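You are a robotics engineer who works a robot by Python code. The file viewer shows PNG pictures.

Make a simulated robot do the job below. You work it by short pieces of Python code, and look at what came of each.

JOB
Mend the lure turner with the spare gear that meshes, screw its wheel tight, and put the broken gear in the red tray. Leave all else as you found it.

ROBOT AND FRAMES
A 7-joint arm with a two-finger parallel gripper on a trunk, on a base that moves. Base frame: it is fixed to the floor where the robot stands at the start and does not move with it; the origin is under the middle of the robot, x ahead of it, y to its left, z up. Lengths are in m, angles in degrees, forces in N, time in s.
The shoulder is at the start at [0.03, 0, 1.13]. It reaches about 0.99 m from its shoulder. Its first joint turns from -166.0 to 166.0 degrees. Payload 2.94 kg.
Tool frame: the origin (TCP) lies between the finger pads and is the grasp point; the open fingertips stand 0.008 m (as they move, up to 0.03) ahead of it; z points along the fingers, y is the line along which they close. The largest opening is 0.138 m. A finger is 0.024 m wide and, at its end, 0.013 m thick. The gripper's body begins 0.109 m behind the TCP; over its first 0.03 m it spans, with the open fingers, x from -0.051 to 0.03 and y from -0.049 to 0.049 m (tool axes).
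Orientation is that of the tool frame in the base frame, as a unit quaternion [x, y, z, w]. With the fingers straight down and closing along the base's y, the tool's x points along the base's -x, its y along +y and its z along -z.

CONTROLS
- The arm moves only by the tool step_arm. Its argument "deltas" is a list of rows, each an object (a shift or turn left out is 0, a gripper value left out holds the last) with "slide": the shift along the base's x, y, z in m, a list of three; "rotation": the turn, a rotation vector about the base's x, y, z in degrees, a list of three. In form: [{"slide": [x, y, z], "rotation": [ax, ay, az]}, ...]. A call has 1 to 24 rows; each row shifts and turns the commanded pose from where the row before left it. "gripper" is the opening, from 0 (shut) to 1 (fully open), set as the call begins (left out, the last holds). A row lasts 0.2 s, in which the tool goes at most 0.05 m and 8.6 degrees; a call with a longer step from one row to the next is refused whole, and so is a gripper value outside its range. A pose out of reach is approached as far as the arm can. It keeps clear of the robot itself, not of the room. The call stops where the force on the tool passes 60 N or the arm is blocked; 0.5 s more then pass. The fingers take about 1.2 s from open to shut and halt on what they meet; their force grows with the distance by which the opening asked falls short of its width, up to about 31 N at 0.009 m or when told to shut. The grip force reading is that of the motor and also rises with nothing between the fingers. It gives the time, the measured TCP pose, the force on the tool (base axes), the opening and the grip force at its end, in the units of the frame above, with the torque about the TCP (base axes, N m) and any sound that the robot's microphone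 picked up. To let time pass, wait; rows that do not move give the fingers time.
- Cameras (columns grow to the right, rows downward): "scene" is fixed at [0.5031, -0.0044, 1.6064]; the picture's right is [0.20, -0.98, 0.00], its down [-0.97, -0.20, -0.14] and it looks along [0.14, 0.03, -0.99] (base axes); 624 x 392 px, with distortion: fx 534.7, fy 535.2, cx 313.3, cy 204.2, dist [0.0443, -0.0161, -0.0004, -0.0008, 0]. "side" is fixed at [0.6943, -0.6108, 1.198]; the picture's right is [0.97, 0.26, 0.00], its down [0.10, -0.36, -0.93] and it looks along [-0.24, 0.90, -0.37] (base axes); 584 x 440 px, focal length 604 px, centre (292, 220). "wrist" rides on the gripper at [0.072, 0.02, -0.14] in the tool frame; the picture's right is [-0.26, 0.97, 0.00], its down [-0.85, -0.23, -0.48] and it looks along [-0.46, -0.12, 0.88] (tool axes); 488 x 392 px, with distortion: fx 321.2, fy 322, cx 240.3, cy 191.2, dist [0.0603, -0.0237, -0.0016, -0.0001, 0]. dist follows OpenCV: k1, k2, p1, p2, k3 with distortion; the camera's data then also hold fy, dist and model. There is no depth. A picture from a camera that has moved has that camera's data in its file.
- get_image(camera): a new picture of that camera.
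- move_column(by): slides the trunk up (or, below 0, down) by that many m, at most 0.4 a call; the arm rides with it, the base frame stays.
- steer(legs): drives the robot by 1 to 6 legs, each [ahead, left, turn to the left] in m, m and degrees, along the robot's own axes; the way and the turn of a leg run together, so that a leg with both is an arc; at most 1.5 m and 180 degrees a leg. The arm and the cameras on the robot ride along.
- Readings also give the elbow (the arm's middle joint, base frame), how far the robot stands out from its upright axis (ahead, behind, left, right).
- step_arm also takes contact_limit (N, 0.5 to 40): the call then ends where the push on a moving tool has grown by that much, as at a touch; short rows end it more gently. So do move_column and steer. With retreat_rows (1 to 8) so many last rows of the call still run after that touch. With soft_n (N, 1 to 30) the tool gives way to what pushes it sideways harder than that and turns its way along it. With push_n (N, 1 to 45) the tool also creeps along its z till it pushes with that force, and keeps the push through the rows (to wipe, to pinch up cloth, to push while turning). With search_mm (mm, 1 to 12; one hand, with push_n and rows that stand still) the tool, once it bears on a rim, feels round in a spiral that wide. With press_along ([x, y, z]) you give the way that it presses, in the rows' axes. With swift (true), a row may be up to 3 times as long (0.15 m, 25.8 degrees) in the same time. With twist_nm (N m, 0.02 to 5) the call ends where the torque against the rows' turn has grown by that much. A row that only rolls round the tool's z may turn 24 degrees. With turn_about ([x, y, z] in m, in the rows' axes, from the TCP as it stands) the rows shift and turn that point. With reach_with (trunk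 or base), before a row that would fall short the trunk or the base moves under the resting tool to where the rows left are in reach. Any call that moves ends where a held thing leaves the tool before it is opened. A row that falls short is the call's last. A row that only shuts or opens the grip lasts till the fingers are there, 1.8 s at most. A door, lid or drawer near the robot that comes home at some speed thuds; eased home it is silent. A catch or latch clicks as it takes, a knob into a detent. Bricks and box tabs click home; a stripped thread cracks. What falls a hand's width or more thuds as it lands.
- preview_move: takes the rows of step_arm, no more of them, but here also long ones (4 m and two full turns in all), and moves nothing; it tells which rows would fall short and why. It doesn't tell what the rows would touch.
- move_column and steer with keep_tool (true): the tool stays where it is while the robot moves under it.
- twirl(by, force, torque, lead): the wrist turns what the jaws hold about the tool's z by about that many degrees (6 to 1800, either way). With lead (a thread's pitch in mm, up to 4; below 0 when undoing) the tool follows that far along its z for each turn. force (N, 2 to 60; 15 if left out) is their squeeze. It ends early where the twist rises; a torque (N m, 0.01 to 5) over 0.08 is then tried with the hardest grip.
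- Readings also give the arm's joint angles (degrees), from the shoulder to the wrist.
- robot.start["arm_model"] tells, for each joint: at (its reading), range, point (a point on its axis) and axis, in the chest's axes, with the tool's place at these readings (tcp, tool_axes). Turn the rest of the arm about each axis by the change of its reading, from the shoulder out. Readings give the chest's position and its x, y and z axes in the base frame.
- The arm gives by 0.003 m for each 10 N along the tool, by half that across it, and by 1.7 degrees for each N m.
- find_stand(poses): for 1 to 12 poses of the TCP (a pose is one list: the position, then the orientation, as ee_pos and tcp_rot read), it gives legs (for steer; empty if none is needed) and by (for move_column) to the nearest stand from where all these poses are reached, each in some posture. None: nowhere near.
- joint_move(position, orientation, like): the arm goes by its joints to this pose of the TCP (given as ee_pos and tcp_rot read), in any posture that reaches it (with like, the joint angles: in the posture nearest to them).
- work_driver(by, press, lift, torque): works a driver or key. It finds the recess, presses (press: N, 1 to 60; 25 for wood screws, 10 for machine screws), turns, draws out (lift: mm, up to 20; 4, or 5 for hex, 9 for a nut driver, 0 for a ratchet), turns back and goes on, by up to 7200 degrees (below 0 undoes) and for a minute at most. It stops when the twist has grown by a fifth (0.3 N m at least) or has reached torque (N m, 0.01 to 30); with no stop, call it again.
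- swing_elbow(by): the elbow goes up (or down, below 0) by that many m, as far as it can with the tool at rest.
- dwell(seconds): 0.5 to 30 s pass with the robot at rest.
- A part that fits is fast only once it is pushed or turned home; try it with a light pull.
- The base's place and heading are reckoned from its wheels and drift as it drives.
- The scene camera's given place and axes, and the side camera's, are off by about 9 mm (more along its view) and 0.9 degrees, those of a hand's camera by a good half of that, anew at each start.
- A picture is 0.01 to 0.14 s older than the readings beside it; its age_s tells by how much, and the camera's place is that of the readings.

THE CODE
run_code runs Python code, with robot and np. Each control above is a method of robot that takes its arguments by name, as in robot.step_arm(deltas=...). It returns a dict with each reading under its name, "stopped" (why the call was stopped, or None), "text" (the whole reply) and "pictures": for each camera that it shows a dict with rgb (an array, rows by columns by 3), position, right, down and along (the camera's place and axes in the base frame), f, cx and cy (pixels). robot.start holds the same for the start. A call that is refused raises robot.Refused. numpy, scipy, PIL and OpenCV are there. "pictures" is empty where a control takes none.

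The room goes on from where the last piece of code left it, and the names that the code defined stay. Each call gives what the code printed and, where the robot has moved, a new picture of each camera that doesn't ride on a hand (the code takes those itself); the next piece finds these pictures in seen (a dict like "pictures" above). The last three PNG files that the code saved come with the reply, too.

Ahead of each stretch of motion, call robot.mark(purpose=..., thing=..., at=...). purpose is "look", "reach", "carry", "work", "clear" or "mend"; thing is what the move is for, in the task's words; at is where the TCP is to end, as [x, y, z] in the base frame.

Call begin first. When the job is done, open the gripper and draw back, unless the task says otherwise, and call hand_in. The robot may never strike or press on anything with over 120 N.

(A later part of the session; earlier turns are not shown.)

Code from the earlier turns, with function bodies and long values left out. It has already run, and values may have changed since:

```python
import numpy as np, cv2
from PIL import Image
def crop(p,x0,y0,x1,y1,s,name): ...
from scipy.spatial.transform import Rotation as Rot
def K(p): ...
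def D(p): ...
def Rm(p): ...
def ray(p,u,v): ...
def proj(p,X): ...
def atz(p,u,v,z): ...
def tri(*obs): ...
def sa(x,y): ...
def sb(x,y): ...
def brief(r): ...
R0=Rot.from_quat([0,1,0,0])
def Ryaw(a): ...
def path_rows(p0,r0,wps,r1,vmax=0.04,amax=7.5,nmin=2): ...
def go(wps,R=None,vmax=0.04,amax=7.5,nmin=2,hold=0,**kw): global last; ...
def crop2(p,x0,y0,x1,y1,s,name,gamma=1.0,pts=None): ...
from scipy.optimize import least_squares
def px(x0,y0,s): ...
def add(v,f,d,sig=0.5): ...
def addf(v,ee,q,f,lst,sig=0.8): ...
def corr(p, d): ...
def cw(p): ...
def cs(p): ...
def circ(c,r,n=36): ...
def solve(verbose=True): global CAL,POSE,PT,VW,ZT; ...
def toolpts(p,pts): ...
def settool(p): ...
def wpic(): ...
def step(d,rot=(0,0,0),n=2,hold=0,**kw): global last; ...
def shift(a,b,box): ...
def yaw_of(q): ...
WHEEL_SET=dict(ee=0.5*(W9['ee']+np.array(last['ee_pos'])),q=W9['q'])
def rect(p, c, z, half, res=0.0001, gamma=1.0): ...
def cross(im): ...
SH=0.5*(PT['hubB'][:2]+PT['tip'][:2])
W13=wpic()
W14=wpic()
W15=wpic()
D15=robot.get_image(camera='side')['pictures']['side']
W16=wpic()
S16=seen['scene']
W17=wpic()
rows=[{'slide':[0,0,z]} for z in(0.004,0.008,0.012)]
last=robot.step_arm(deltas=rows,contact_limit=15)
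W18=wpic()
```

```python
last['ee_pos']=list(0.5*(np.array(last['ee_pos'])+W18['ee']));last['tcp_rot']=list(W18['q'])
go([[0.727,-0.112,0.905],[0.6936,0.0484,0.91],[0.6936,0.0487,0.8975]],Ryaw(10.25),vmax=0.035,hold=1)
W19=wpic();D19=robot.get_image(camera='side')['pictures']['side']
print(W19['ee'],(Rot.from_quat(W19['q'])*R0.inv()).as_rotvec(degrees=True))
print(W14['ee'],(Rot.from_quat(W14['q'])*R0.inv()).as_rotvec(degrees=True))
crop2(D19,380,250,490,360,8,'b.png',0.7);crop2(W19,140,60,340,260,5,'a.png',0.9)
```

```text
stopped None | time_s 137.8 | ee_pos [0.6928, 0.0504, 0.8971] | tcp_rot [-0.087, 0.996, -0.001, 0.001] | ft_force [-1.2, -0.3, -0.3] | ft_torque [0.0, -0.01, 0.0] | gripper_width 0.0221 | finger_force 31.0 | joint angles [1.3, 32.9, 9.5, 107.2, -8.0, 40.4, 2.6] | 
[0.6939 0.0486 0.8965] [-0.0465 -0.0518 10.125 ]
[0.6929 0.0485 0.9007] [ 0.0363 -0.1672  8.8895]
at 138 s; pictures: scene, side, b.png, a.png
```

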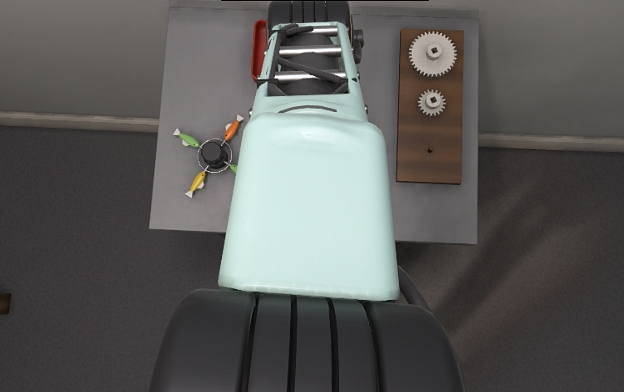

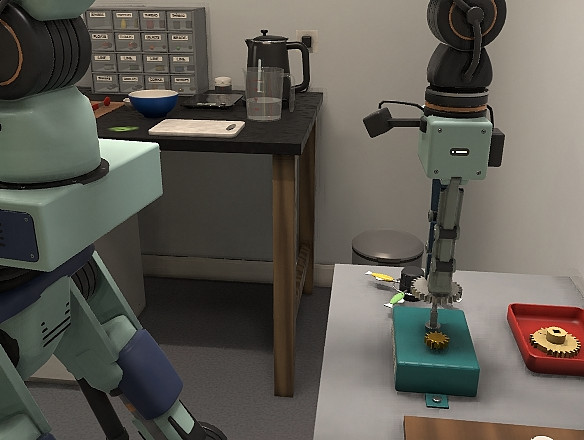

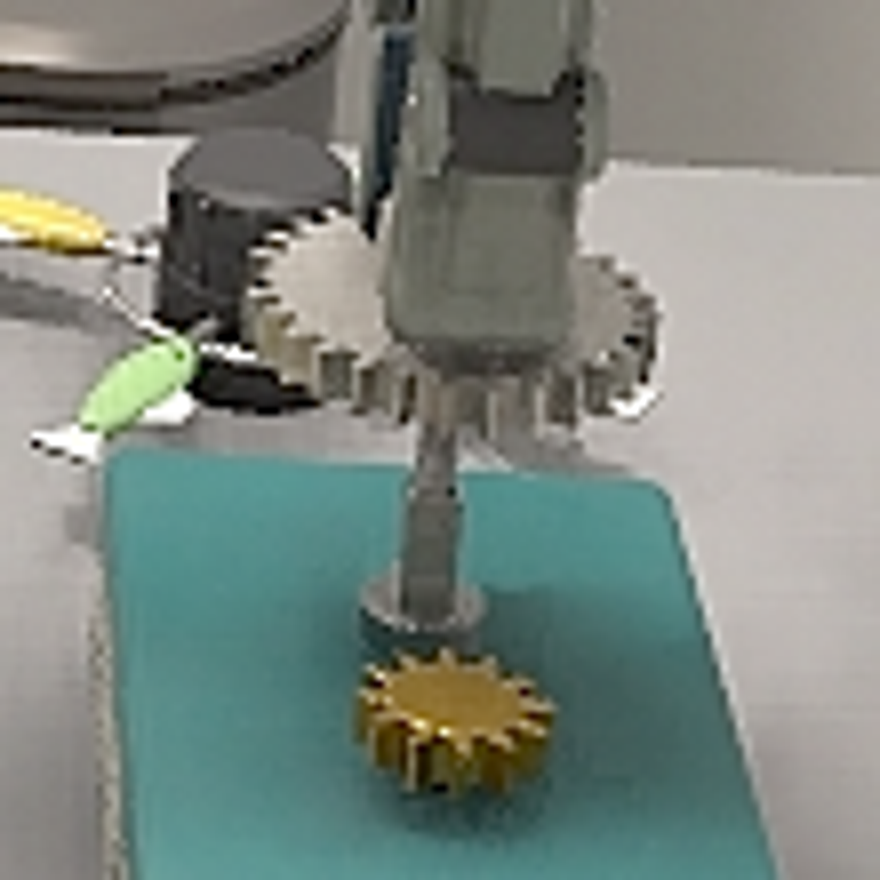

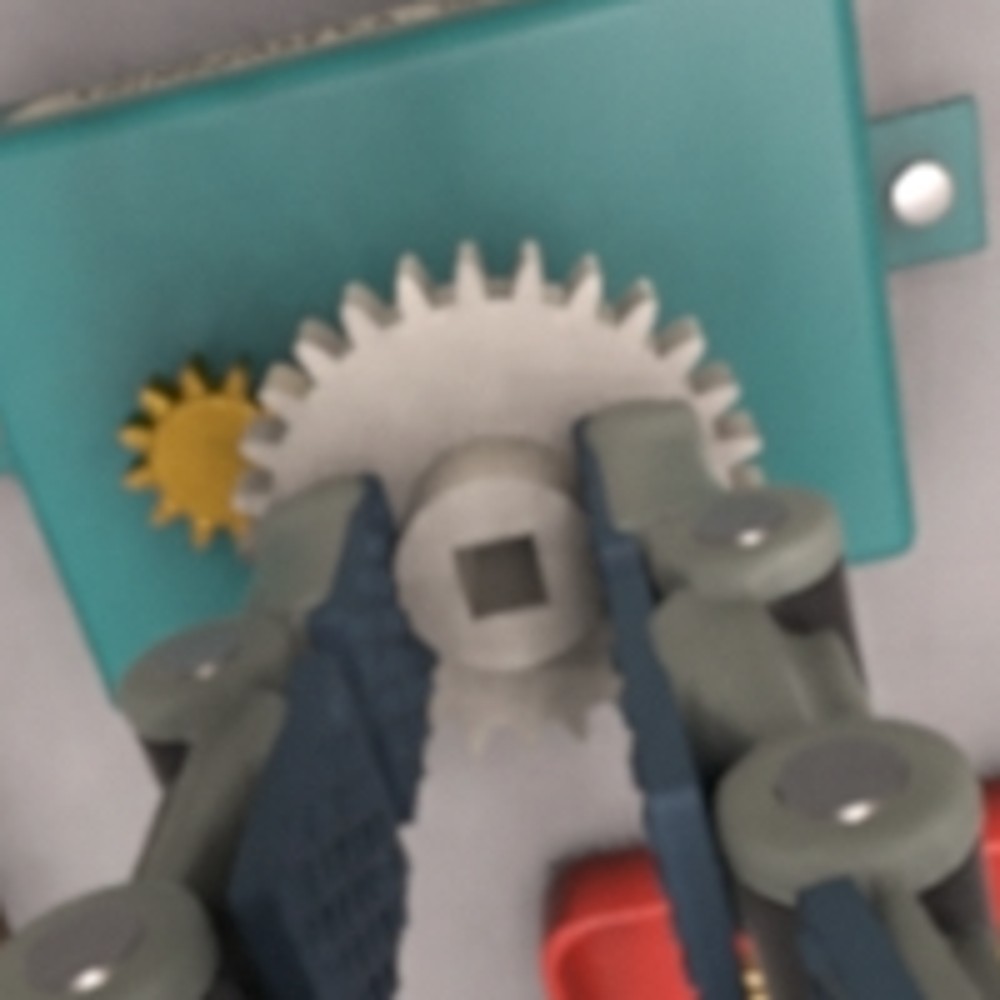

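```python
f5=px(140,60,5)
feat={'W13':(W13,[(42,590),(62,540),(113,510),(180,508),(240,527),(52,643),(86,688)],(993,262),(501,581)),
'W14':(W14,[(127,434),(146,393),(189,365),(240,366),(287,395),(132,480),(162,521),(207,541)],(915,177),(501,581)),
'W19':(W19,[(122,436),(142,394),(187,368),(237,368),(127,485),(157,526),(202,547)],(922,193),(501,576))}
out={}
for k,(p,tips,sc,hole) in feat.items():
    c=cw(p)
    def rs(x):
        q=dict(c);q['position']=c['position']+x[:3];r=[]
        for t in tips:
            X=atz(q,*f5(*t),PT['pin'][2])[:2]-PT['pin'][:2];a=np.degrees(np.arctan2(X[1],X[0]));a=np.radians(x[4]+30*np.round((a-8)/30))
            r+=list((X-x[3]*np.array([np.cos(a),np.sin(a)]))/0.0002)
        r+=list((atz(q,*f5(*sc),0.7738)[:2]-PT['scL'][:2])/0.0002)
        r+=list(x[:3]/0.0008)+[(x[3]-0.0132)/0.0003]
        return r
    s=least_squares(rs,[0,0,0,0.013,8],x_scale=[.001]*4+[1]);q=dict(c);q['position']=c['position']+s.x[:3]
    ee=p['ee']+s.x[:3]
    print(k,'ee',ee,'r,ph',s.x[3:],'cost',s.cost)
    out[k]=(q,ee)
dzh=out['W13'][1][2]-PT['hubB'][2];print(dzh)
for k in out:
    q,ee=out[k]
    for e in ((0,0.0005) if k=='W19' else (0,)):
        print(k,e,'hole',atz(q,*f5(*feat[k][3]),ee[2]-dzh-e))
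```

```text
W13 ee [0.6927 0.0483 0.8543] r,ph [ 0.0136 10.6222] cost 22.588626231104666
W14 ee [0.6933 0.0482 0.9007] r,ph [0.0134 8.733 ] cost 6.406390081308676
W19 ee [0.6933 0.048  0.8975] r,ph [0.0135 9.7665] cost 5.025365888623187
0.01967910206755996
W13 0 hole [0.6931 0.048  0.8346]
W14 0 hole [0.6937 0.048  0.881 ]
W19 0 hole [0.6931 0.0478 0.8778]
W19 0.0005 hole [0.6933 0.0478 0.8773]
at 138 s; pictures: none, as the robot has not moved
```

```python
robot.mark(purpose='work',thing='spare gear that meshes',at=[0.6931,0.0482,0.8545])
rows=[{'slide':[0,0.0002,-0.004]}]+[{'slide':[0,0,-0.004]}]*8+[{'slide':[0,0,-0.003]}]*3
last=robot.step_arm(deltas=rows,contact_limit=6);print(last['text'])
W20=wpic();D20=robot.get_image(camera='side')['pictures']['side']
print(W20['ee'],(Rot.from_quat(W20['q'])*R0.inv()).as_rotvec(degrees=True))
crop2(D20,380,260,490,360,8,'b.png',0.7);crop2(W20,140,60,340,260,5,'a.png',0.9)
```

```text
time_s: 140.5
ee_pos: [0.6937, 0.0485, 0.8536]
tcp_rot: [-0.087, 0.996, 0.0, 0.002]
ft_force: [-0.4, 0.6, 1.5]
ft_torque: [0.04, 0.01, 0.02]
gripper_width: 0.0221
finger_force: 31.3
joint angles: [0.5, 38.1, 8.4, 107.4, -9.0, 35.0, 3.3]
elbow: [0.4673, 0.0028, 1.392]
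joints allow a turn about the tool's z of: [220.0, -220.0]
trunk travel left (down, up): [-0.351, 0.103]
robot x, y, heading: [0.1904, -0.001, -0.1]
stands out: [0.556, 0.283, 0.283, 0.283]
chest position: [0.1898, -0.0006, 1.1303]
chest axes: [[1.0, -0.003, 0.0004], [0.003, 1.0, 0.0], [-0.0004, 0.0, 1.0]]
[0.6936 0.048  0.8538] [-0.0029 -0.1651 10.1299]
at 140 s; pictures: scene, side, b.png, a.png
```

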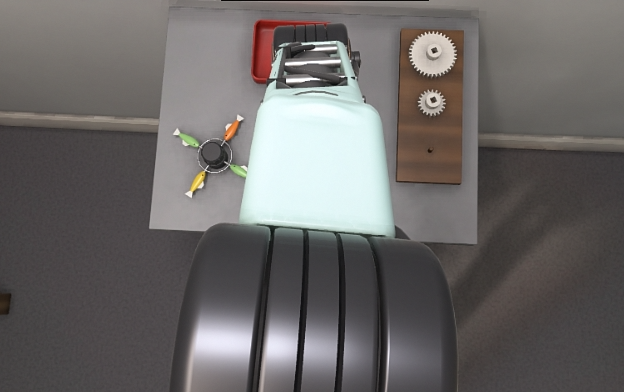

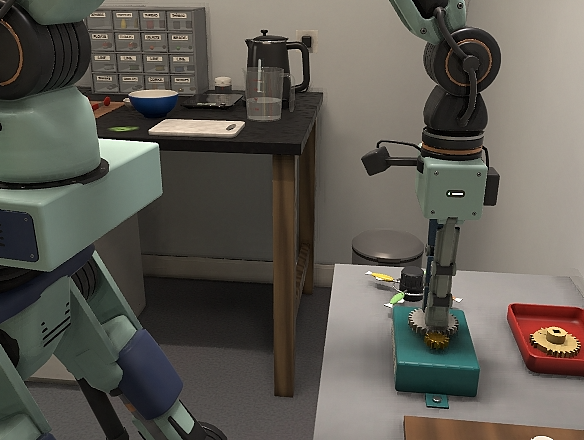

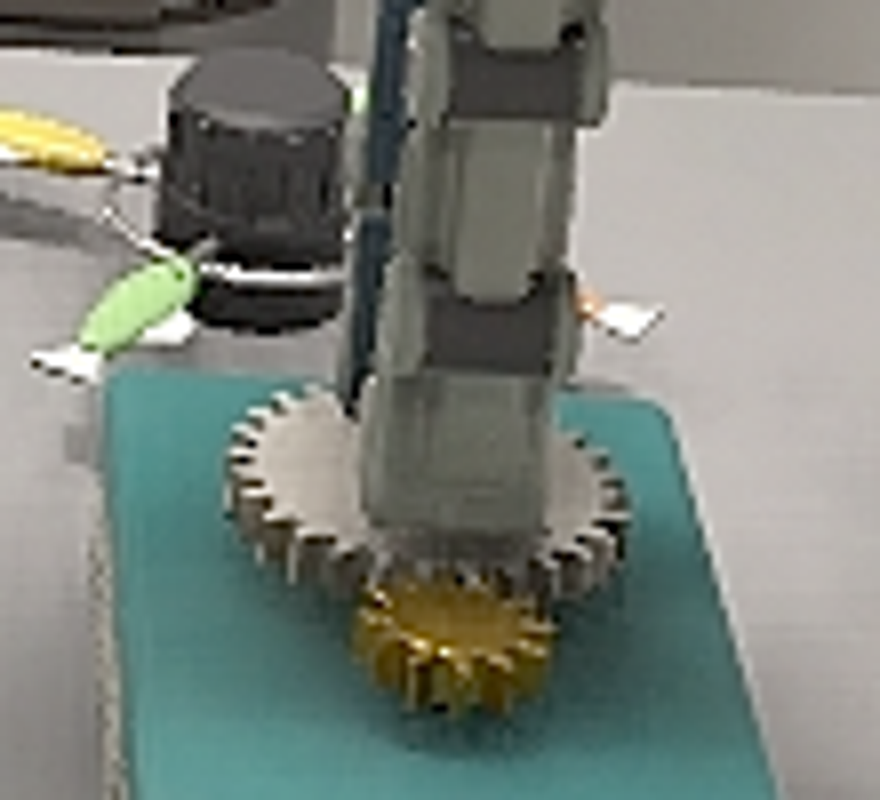

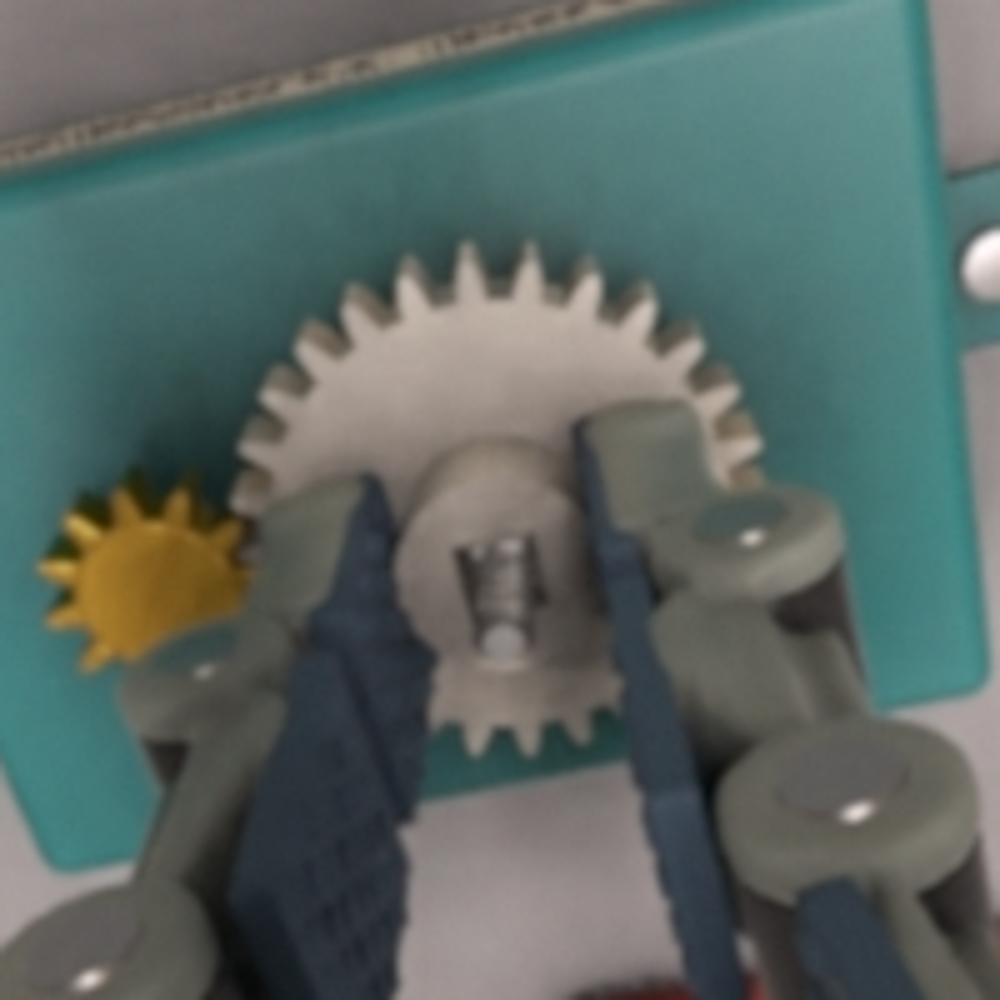

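```python
rows=[{'slide':[0,0,-0.001]}]*4
last=robot.step_arm(deltas=rows,contact_limit=7);print(last['text'])
W21=wpic();D21=robot.get_image(camera='side')['pictures']['side']
print(W21['ee'])
crop2(D21,380,260,490,360,8,'b.png',0.7);crop2(W21,140,60,340,260,5,'a.png',0.9)
```

```text
time_s: 141.8
ee_pos: [0.6936, 0.0485, 0.8537]
tcp_rot: [-0.087, 0.996, 0.0, 0.002]
ft_force: [-0.5, 0.7, -0.3]
ft_torque: [-0.02, 0.0, 0.0]
gripper_width: 0.0221
finger_force: 30.8
joint angles: [0.5, 38.0, 8.4, 107.5, -9.0, 35.0, 3.3]
elbow: [0.4662, 0.0049, 1.3937]
joints allow a turn about the tool's z of: [220.0, -220.0]
trunk travel left (down, up): [-0.351, 0.103]
robot x, y, heading: [0.1904, -0.001, -0.1]
stands out: [0.556, 0.283, 0.283, 0.283]
chest position: [0.1901, -0.0006, 1.1301]
chest axes: [[1.0, -0.003, 0.0], [0.003, 1.0, 0.0], [0.0, 0.0, 1.0]]
stopped in row 4: the force on the tool changed by as much as was asked; the commanded pose now lies on the row's line, as far along as the tool got
[0.6936 0.048  0.8538]
at 142 s; pictures: scene, side, b.png, a.png
```

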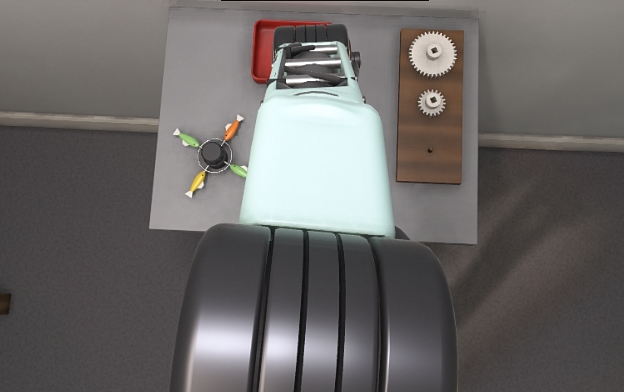

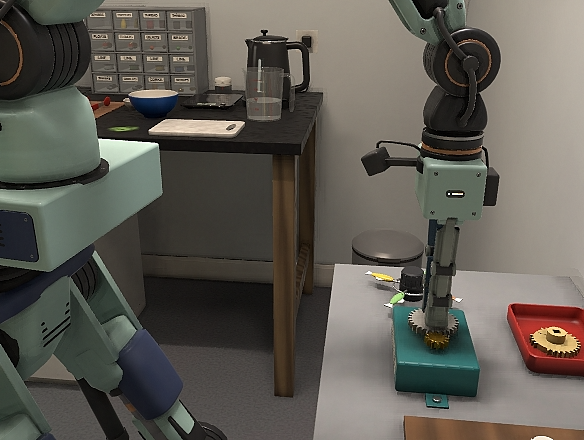

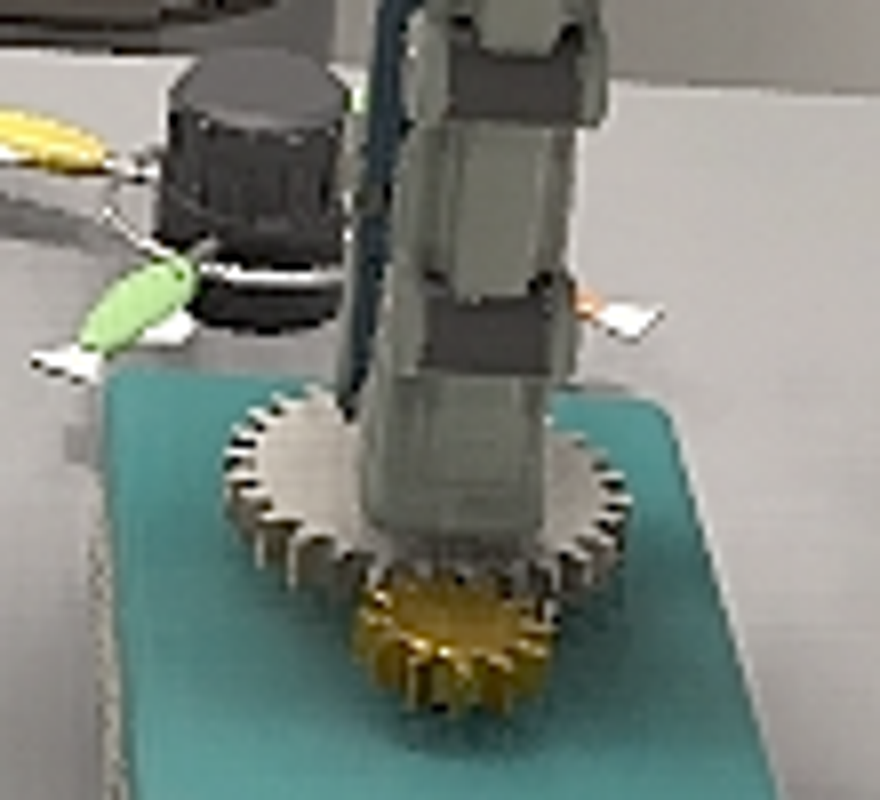

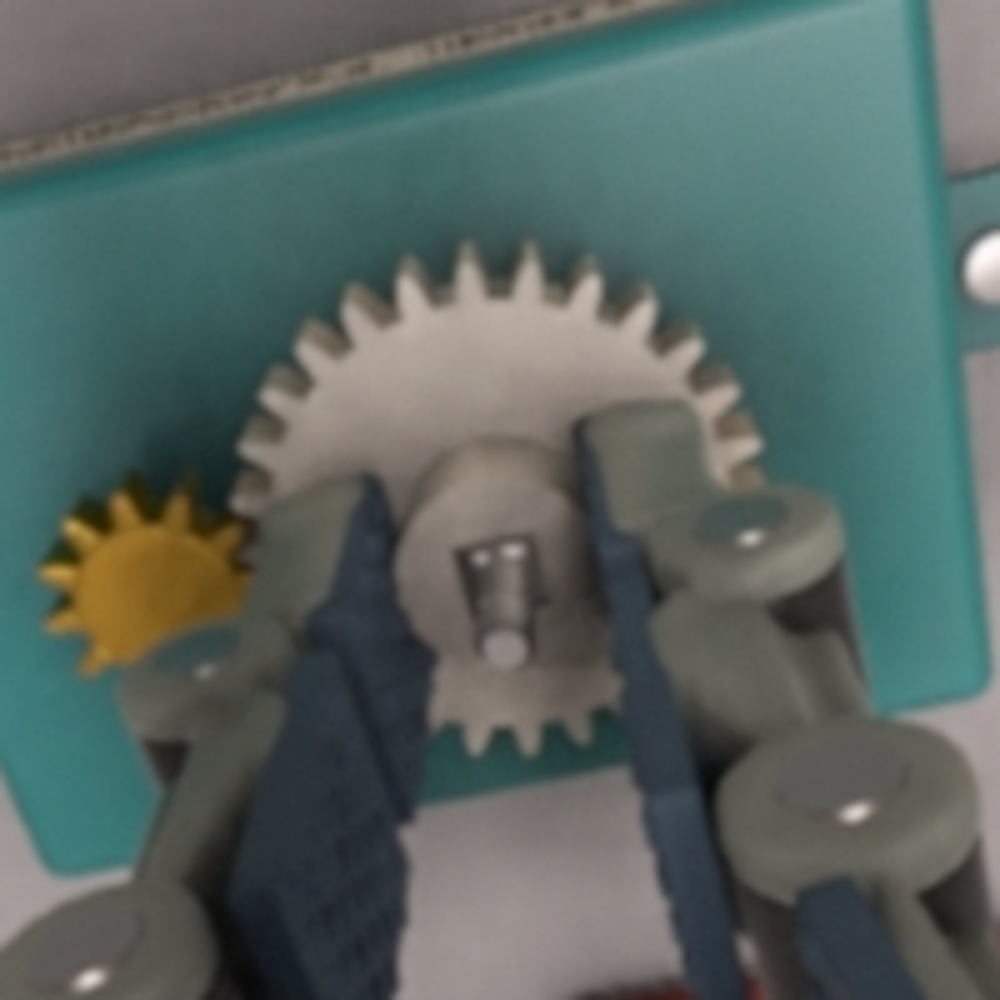

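```python
print(WHEEL_SET['ee'])
robot.mark(purpose='clear',thing='spare gear that meshes',at=[0.6936,0.0483,0.895])
last=robot.step_arm(deltas=[{'slide':[0,0,0]}],gripper=0.28);brief(last)
step([0,0,0.04],n=3,gripper=0.34)
W22=wpic()
robot.mark(purpose='reach',thing='wheel of the lure turner',at=[0.658,0.204,0.8255])
go([[0.69,0.065,0.90],[0.658,0.204,0.885],[0.658,0.204,0.846]],Ryaw(10),gripper=0.36)
W23=wpic();D23=robot.get_image(camera='side')['pictures']['side']
print(W23['ee'],(Rot.from_quat(W23['q'])*R0.inv()).as_rotvec(degrees=True))
crop2(W22,140,60,340,260,5,'a.png',0.9)
crop2(W23,130,20,380,270,4,'b.png',0.7)
Image.fromarray(np.hstack([cross(rect(cw(W23),WHEEL_SET['ee'],0.7685+0.041,0.036)),cross(rect(cw(W23),WHEEL_SET['ee'],0.7685+0.018,0.036))])).save('c.png')
```

```text
[0.6582 0.2042 0.8258]
stopped None | time_s 142.3 | ee_pos [0.6935, 0.0484, 0.8536] | tcp_rot [-0.087, 0.996, 0.0, 0.001] | ft_force [-0.3, -0.4, 0.1] | ft_torque [-0.01, -0.01, 0.01] | gripper_width 0.0389 | finger_force 0.0 | joint angles [0.5, 38.0, 8.4, 107.5, -9.0, 35.0, 3.2] | 
stopped None | time_s 143.4 | ee_pos [0.6926, 0.049, 0.8939] | tcp_rot [-0.087, 0.996, 0.0, 0.002] | ft_force [-0.9, -0.6, 0.0] | ft_torque [0.02, -0.02, -0.01] | gripper_width 0.0467 | finger_force 0.1 | joint angles [1.2, 33.3, 9.2, 107.3, -7.9, 39.8, 2.5] | 
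stopped None | time_s 145.2 | ee_pos [0.6589, 0.2047, 0.8457] | tcp_rot [-0.087, 0.996, -0.001, 0.001] | ft_force [-0.7, -0.1, 0.1] | ft_torque [-0.01, 0.04, 0.0] | gripper_width 0.0496 | finger_force 0.0 | joint angles [-18.7, 40.0, 8.2, 105.5, -9.4, 35.1, 22.6] | 
[0.6595 0.2035 0.8453] [-0.0946 -0.1308 10.0904]
at 145 s; pictures: scene, side, a.png, b.png, c.png
```

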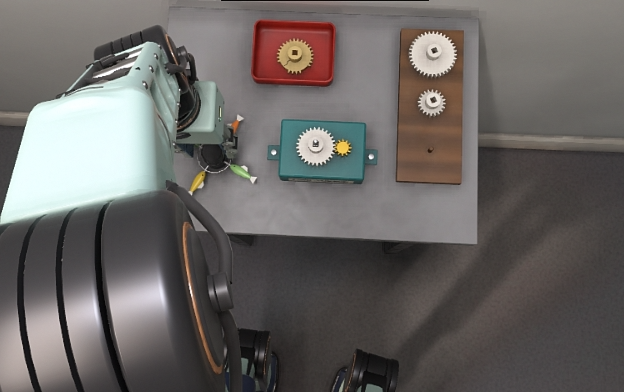

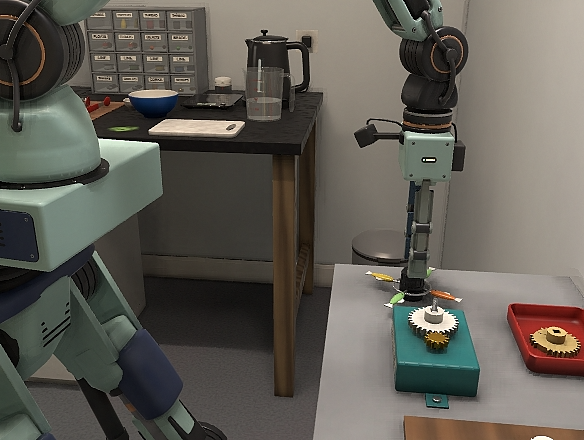

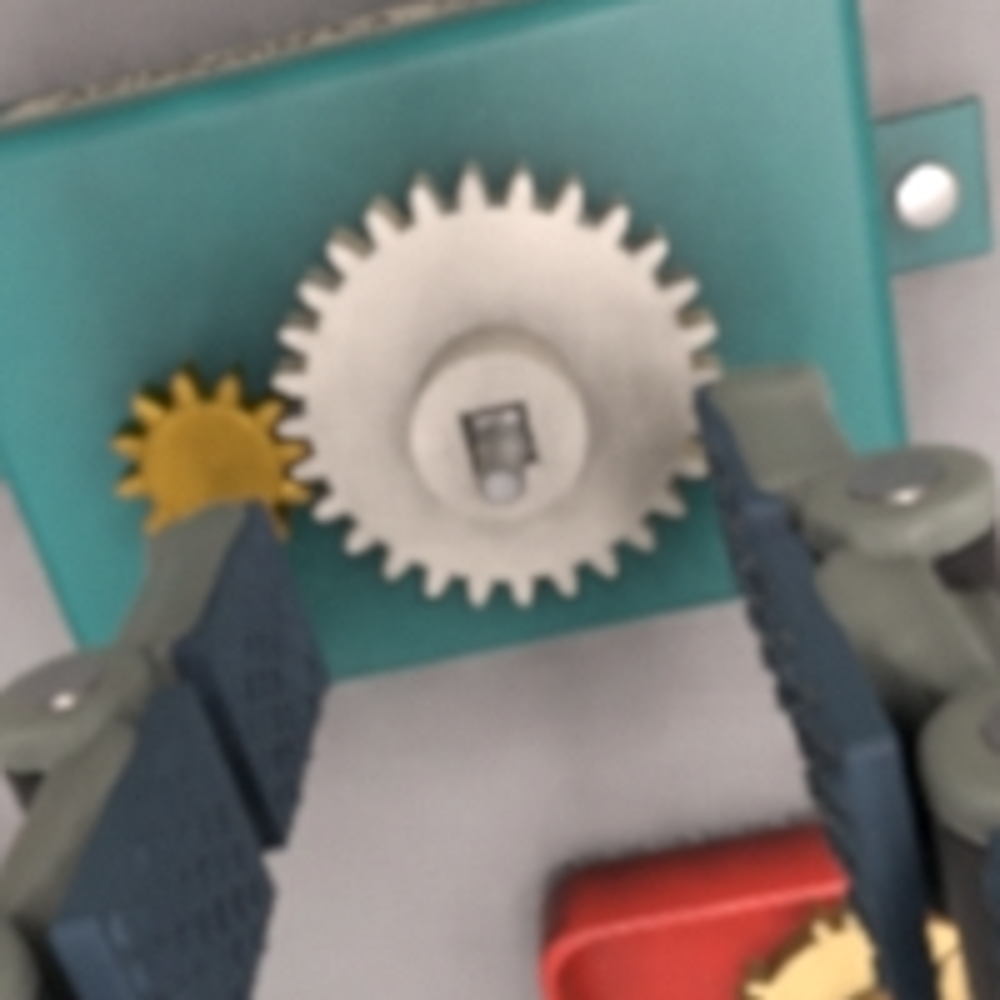

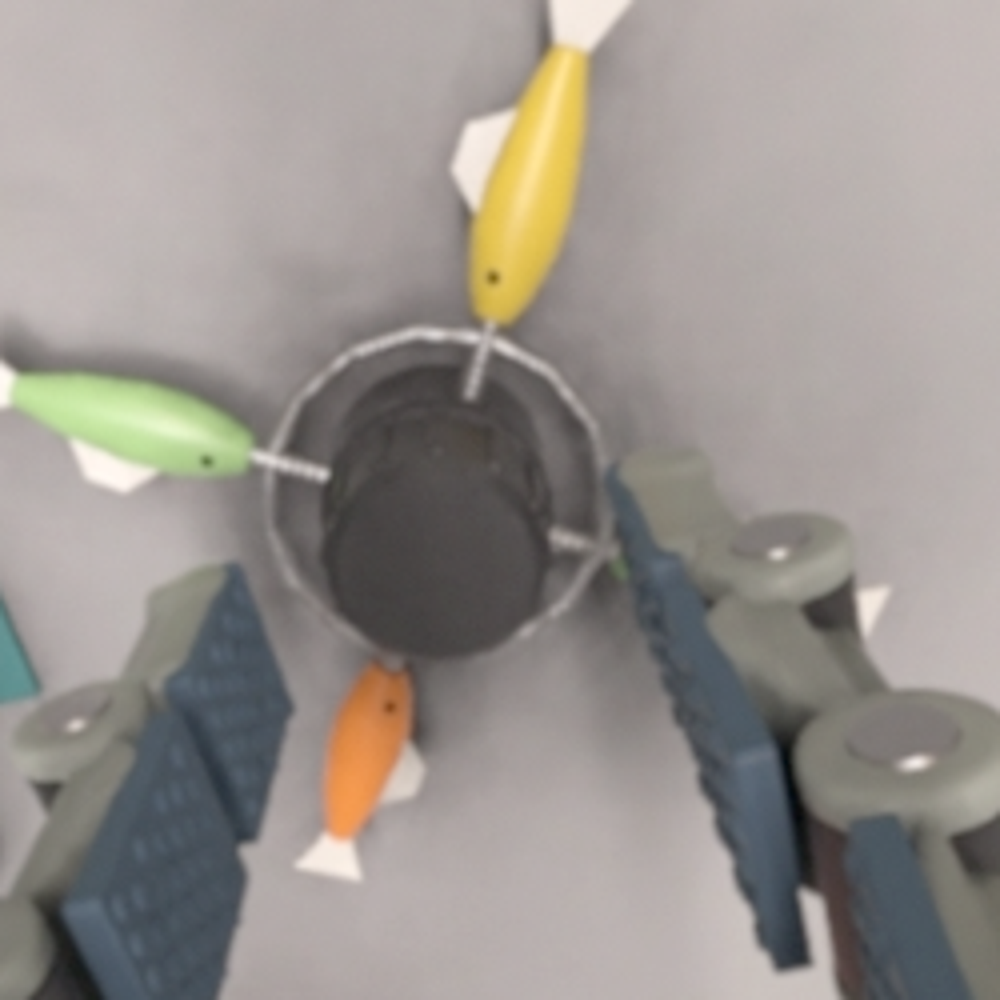

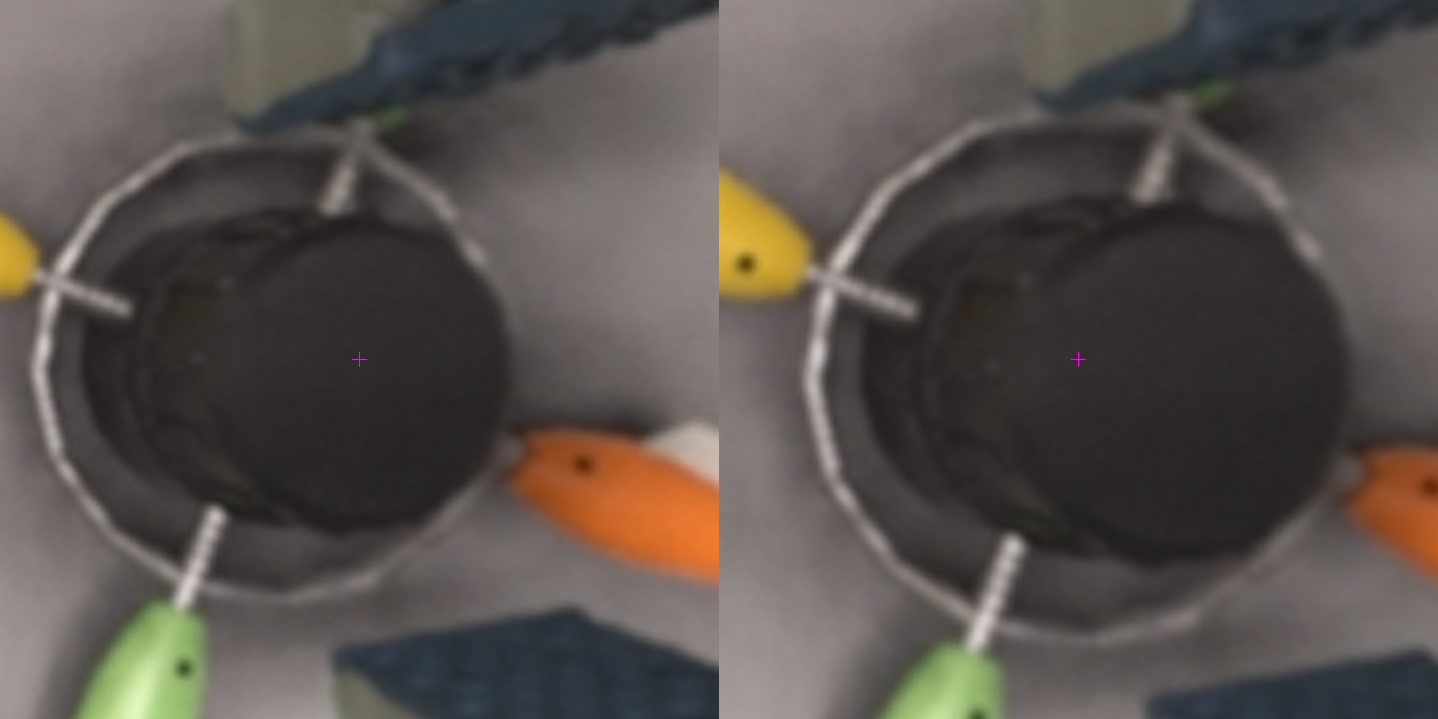

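```python
step([-0.0013,-0.0007,-0.0198],rot=(0.09,0.13,0),n=3,gripper=0.30)
last=robot.step_arm(deltas=[{'slide':[0,0,0]}],gripper=0.0);brief(last)
W24=wpic();print(W24['ee'])
last['ee_pos']=list(0.5*(np.array(last['ee_pos'])+W24['ee']));last['tcp_rot']=list(W24['q'])
robot.mark(purpose='carry',thing='wheel of the lure turner',at=[0.6932,0.0482,0.897])
go([[0.659,0.20,0.915],[0.6932,0.052,0.928],[0.6932,0.0482,0.914]],Ryaw(10),vmax=0.035,hold=1)
W25=wpic();D25=robot.get_image(camera='side')['pictures']['side']
print(W25['ee'],(Rot.from_quat(W25['q'])*R0.inv()).as_rotvec(degrees=True))
crop2(W25,120,20,370,270,5,'a.png',0.8)
crop2(D25,370,220,510,360,7,'b.png',0.7)
crop2(W24,120,20,370,270,5,'c.png',0.8)
```

```text
stopped None | time_s 146.2 | ee_pos [0.6598, 0.2034, 0.826] | tcp_rot [-0.087, 0.996, -0.001, -0.004] | ft_force [0.1, 0.3, -0.4] | ft_torque [0.01, 0.02, 0.03] | gripper_width 0.0416 | finger_force 0.1 | joint angles [-18.9, 42.4, 7.9, 105.1, -9.6, 33.5, 22.6] | 
stopped None | time_s 147.0 | ee_pos [0.6594, 0.2037, 0.8258] | tcp_rot [-0.087, 0.996, -0.001, -0.004] | ft_force [-1.2, -1.0, -0.2] | ft_torque [0.02, -0.03, 0.02] | gripper_width 0.0321 | finger_force 30.9 | joint angles [-18.9, 42.4, 7.9, 105.2, -9.6, 33.5, 22.6] | 
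[0.6577 0.2026 0.8258]
stopped None | time_s 149.3 | ee_pos [0.6924, 0.0487, 0.9134] | tcp_rot [-0.088, 0.996, 0.002, 0.0] | ft_force [-0.5, -0.4, -0.7] | ft_torque [-0.05, 0.01, 0.0] | gripper_width 0.0321 | finger_force 30.7 | joint angles [0.5, 31.1, 8.3, 107.0, -6.2, 42.3, 1.0] | 
[0.6924 0.0485 0.9123] [ 0.07    0.0702 10.1584]
at 149 s; pictures: scene, side, a.png, b.png, c.png
```

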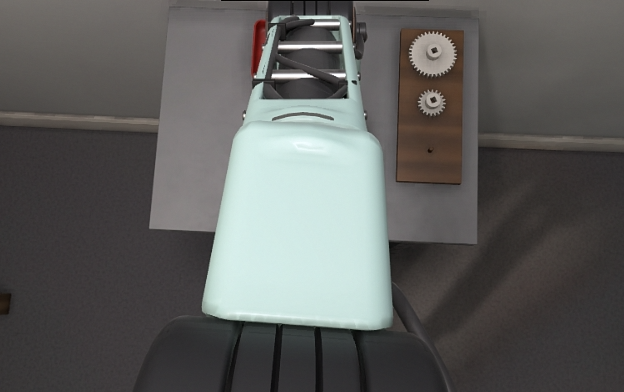

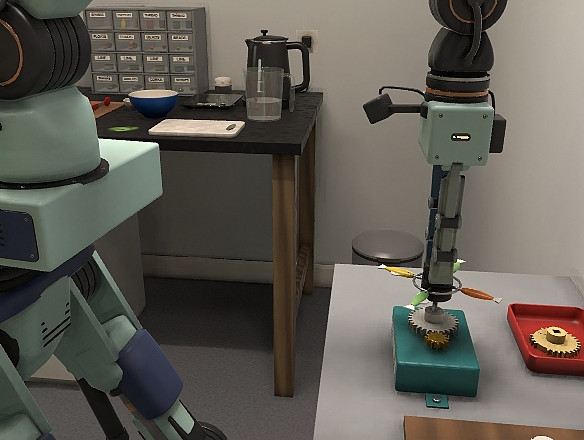

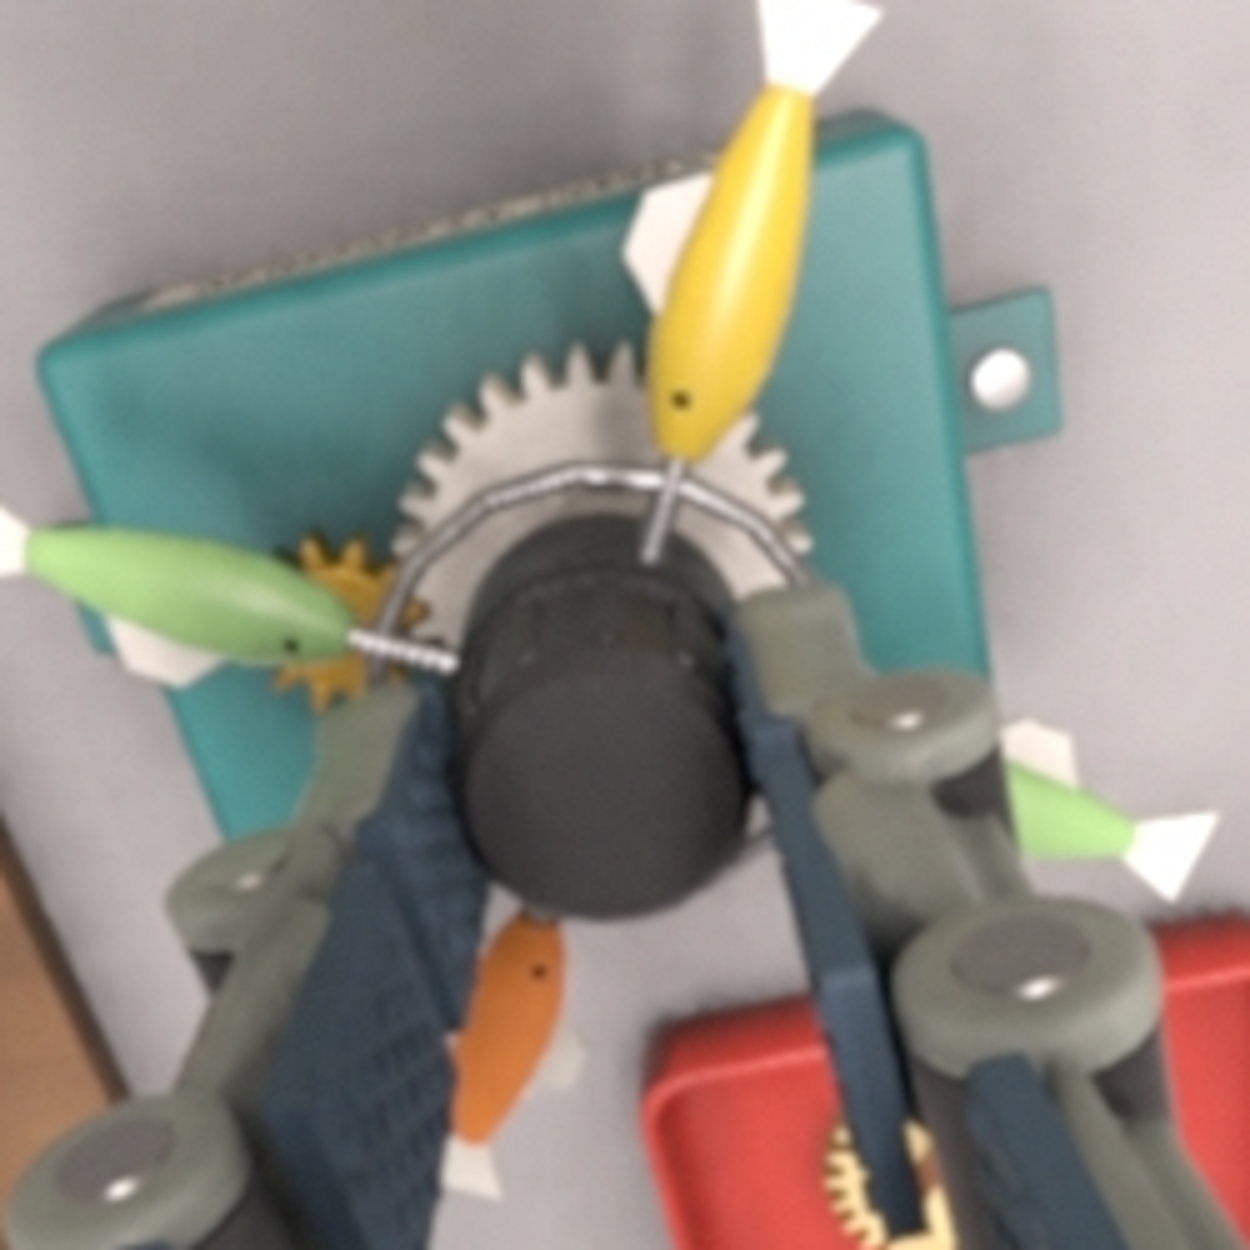

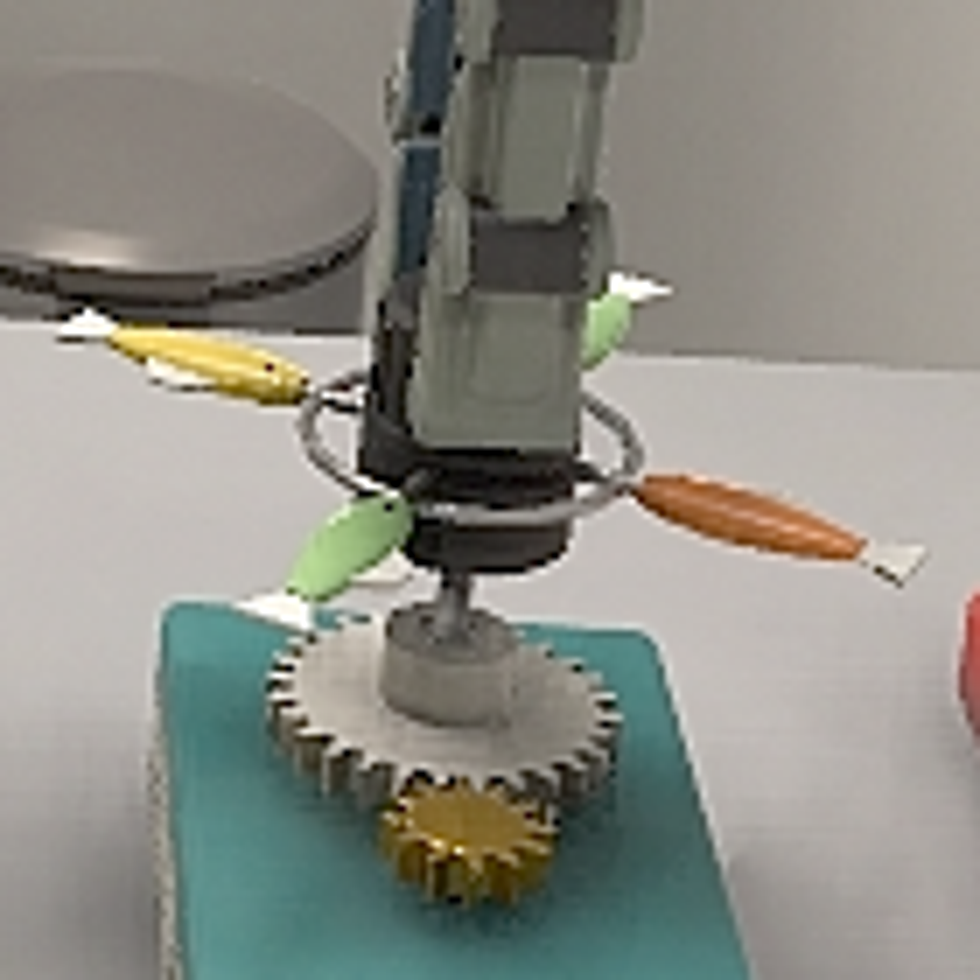

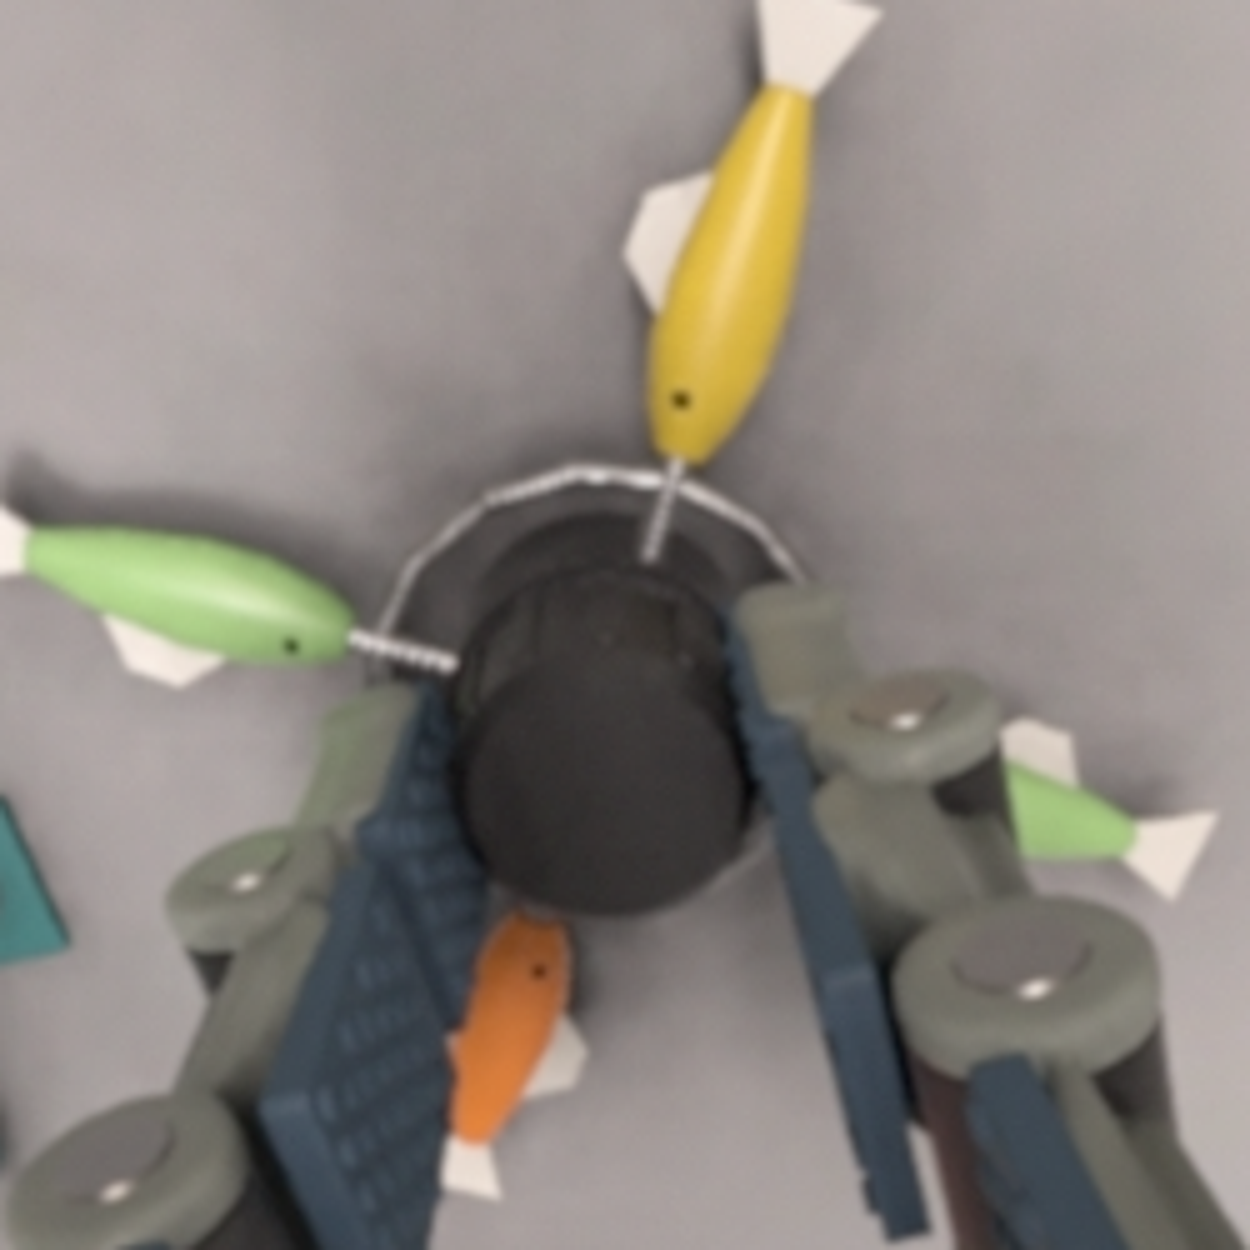

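```python
f=px(120,20,5);c=cw(W25)
E=np.array([PT[k] for k in('eGf','eGn','eO','eY')]);rE=np.linalg.norm(E[:,:2]-E[:,:2].mean(0),axis=1).mean();print(rE,E.mean(0))
eyes=[(681,399),(291,646),(539,971)]
def rs(x):
    r=[]
    for i,e in enumerate(eyes):
        a=np.radians(x[3]+90*i);r+=list(proj(c,[x[0]+rE*np.cos(a),x[1]+rE*np.sin(a),x[2]])[0]-f(*e))
    return r
s=least_squares(rs,[0.693,0.048,0.875,170],x_scale=[.001]*3+[1]);print('wheel',s.x,s.fun)
teeth=[(625,350),(577,352),(530,364),(487,385),(450,417),(420,457),(402,502),(752,420),(782,455),(803,497),(810,545)]
def rs2(x):
    r=[]
    for t in teeth:
        X=atz(c,*f(*t),x[2])[:2]-x[:2];a=np.degrees(np.arctan2(X[1],X[0]));a=np.radians(x[3]+360/28*np.round((a-1.3)/(360/28)))
        r+=list((X-0.0298*np.array([np.cos(a),np.sin(a)]))/0.0003)
    return r+[(x[2]-0.8222)/0.0008]
s2=least_squares(rs2,[0.693,0.048,0.8222,1.3],x_scale=[.001]*3+[1]);print('gear',s2.x,s2.cost)
print('scL',atz(c,*f(1000,379),0.7738),PT['scL'])
dc=cs(D25);fs=px(370,220,7)
for n,uv in dict(Y=(269,368),G=(389,506)).items():
    print(n,tri((dc,*fs(*uv)),(c,*f(*eyes[0 if n=='Y' else 1]))))
print('side: ring centre px',fs((300+643)/2,448),'pred on axis',proj(dc,[*PT['hubB'][:2],s.x[2]-0.003]))
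print('side: ring centre at start',px(380,265,9)((280+720)/2,305),'pred',proj(dc,[*PT['hubB'][:2],0.8516]))
```

```text
0.03592303043716893 [0.6932 0.0483 0.8545]
wheel [  0.6931   0.0485   0.8737 162.0531] [-0.0107  0.068  -0.0634 -0.0858  0.0846  0.0135]
gear [0.6934 0.0483 0.8211 1.5164] 7.951903424009052
scL [0.6834 0.1145 0.7738] [0.6837 0.1142 0.7748]
Y (array([0.6589, 0.0596, 0.8747]), [0.0002, 0.0002])
G (array([0.6817, 0.0146, 0.8748]), [0.0, 0.0])
side: ring centre px (436.92857142857144, 283.57142857142856) pred on axis [[436.6644 282.8379]]
side: ring centre at start (435.1111111111111, 298.44444444444446) pred [[435.1885 297.2782]]
at 149 s; pictures: none, as the robot has not moved
```

```python
robot.mark(purpose='work',thing='wheel of the lure turner',at=[0.6934,0.0483,0.8925])
rows=[{'slide':[0.0003,-0.0002,-0.003]}]+[{'slide':[0,0,-0.003]}]*3+[{'slide':[0,0,-0.002]}]*4
last=robot.step_arm(deltas=rows,contact_limit=4);print(last['text'])
W26=wpic();D26=robot.get_image(camera='side')['pictures']['side']
print(W26['ee'],(Rot.from_quat(W26['q'])*R0.inv()).as_rotvec(degrees=True))
crop2(W26,120,20,370,270,4,'a.png',0.8)
crop2(D26,370,220,510,360,7,'b.png',0.7)
```

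```text
time_s: 151.7
ee_pos: [0.6916, 0.0486, 0.8969]
tcp_rot: [-0.088, 0.996, 0.001, 0.0]
ft_force: [1.1, 0.7, -0.5]
ft_torque: [0.0, 0.03, -0.02]
gripper_width: 0.0321
finger_force: 30.6
joint angles: [0.2, 32.9, 7.9, 107.2, -6.6, 40.4, 1.3]
elbow: [0.4411, 0.0022, 1.4141]
joints allow a turn about the tool's z of: [220.0, -220.0]
trunk travel left (down, up): [-0.351, 0.103]
robot x, y, heading: [0.1904, -0.001, -0.1]
stands out: [0.555, 0.283, 0.283, 0.283]
chest position: [0.19, -0.0006, 1.1302]
chest axes: [[1.0, -0.003, 0.0], [0.003, 1.0, -0.0001], [0.0, 0.0001, 1.0]]
stopped in row 8: the force on the tool changed by as much as was asked; the commanded pose now lies on the row's line, as far along as the tool got
[0.6921 0.0479 0.8957] [ 0.0364  0.0787 10.1956]
at 152 s; pictures: scene, side, a.png, b.png
```

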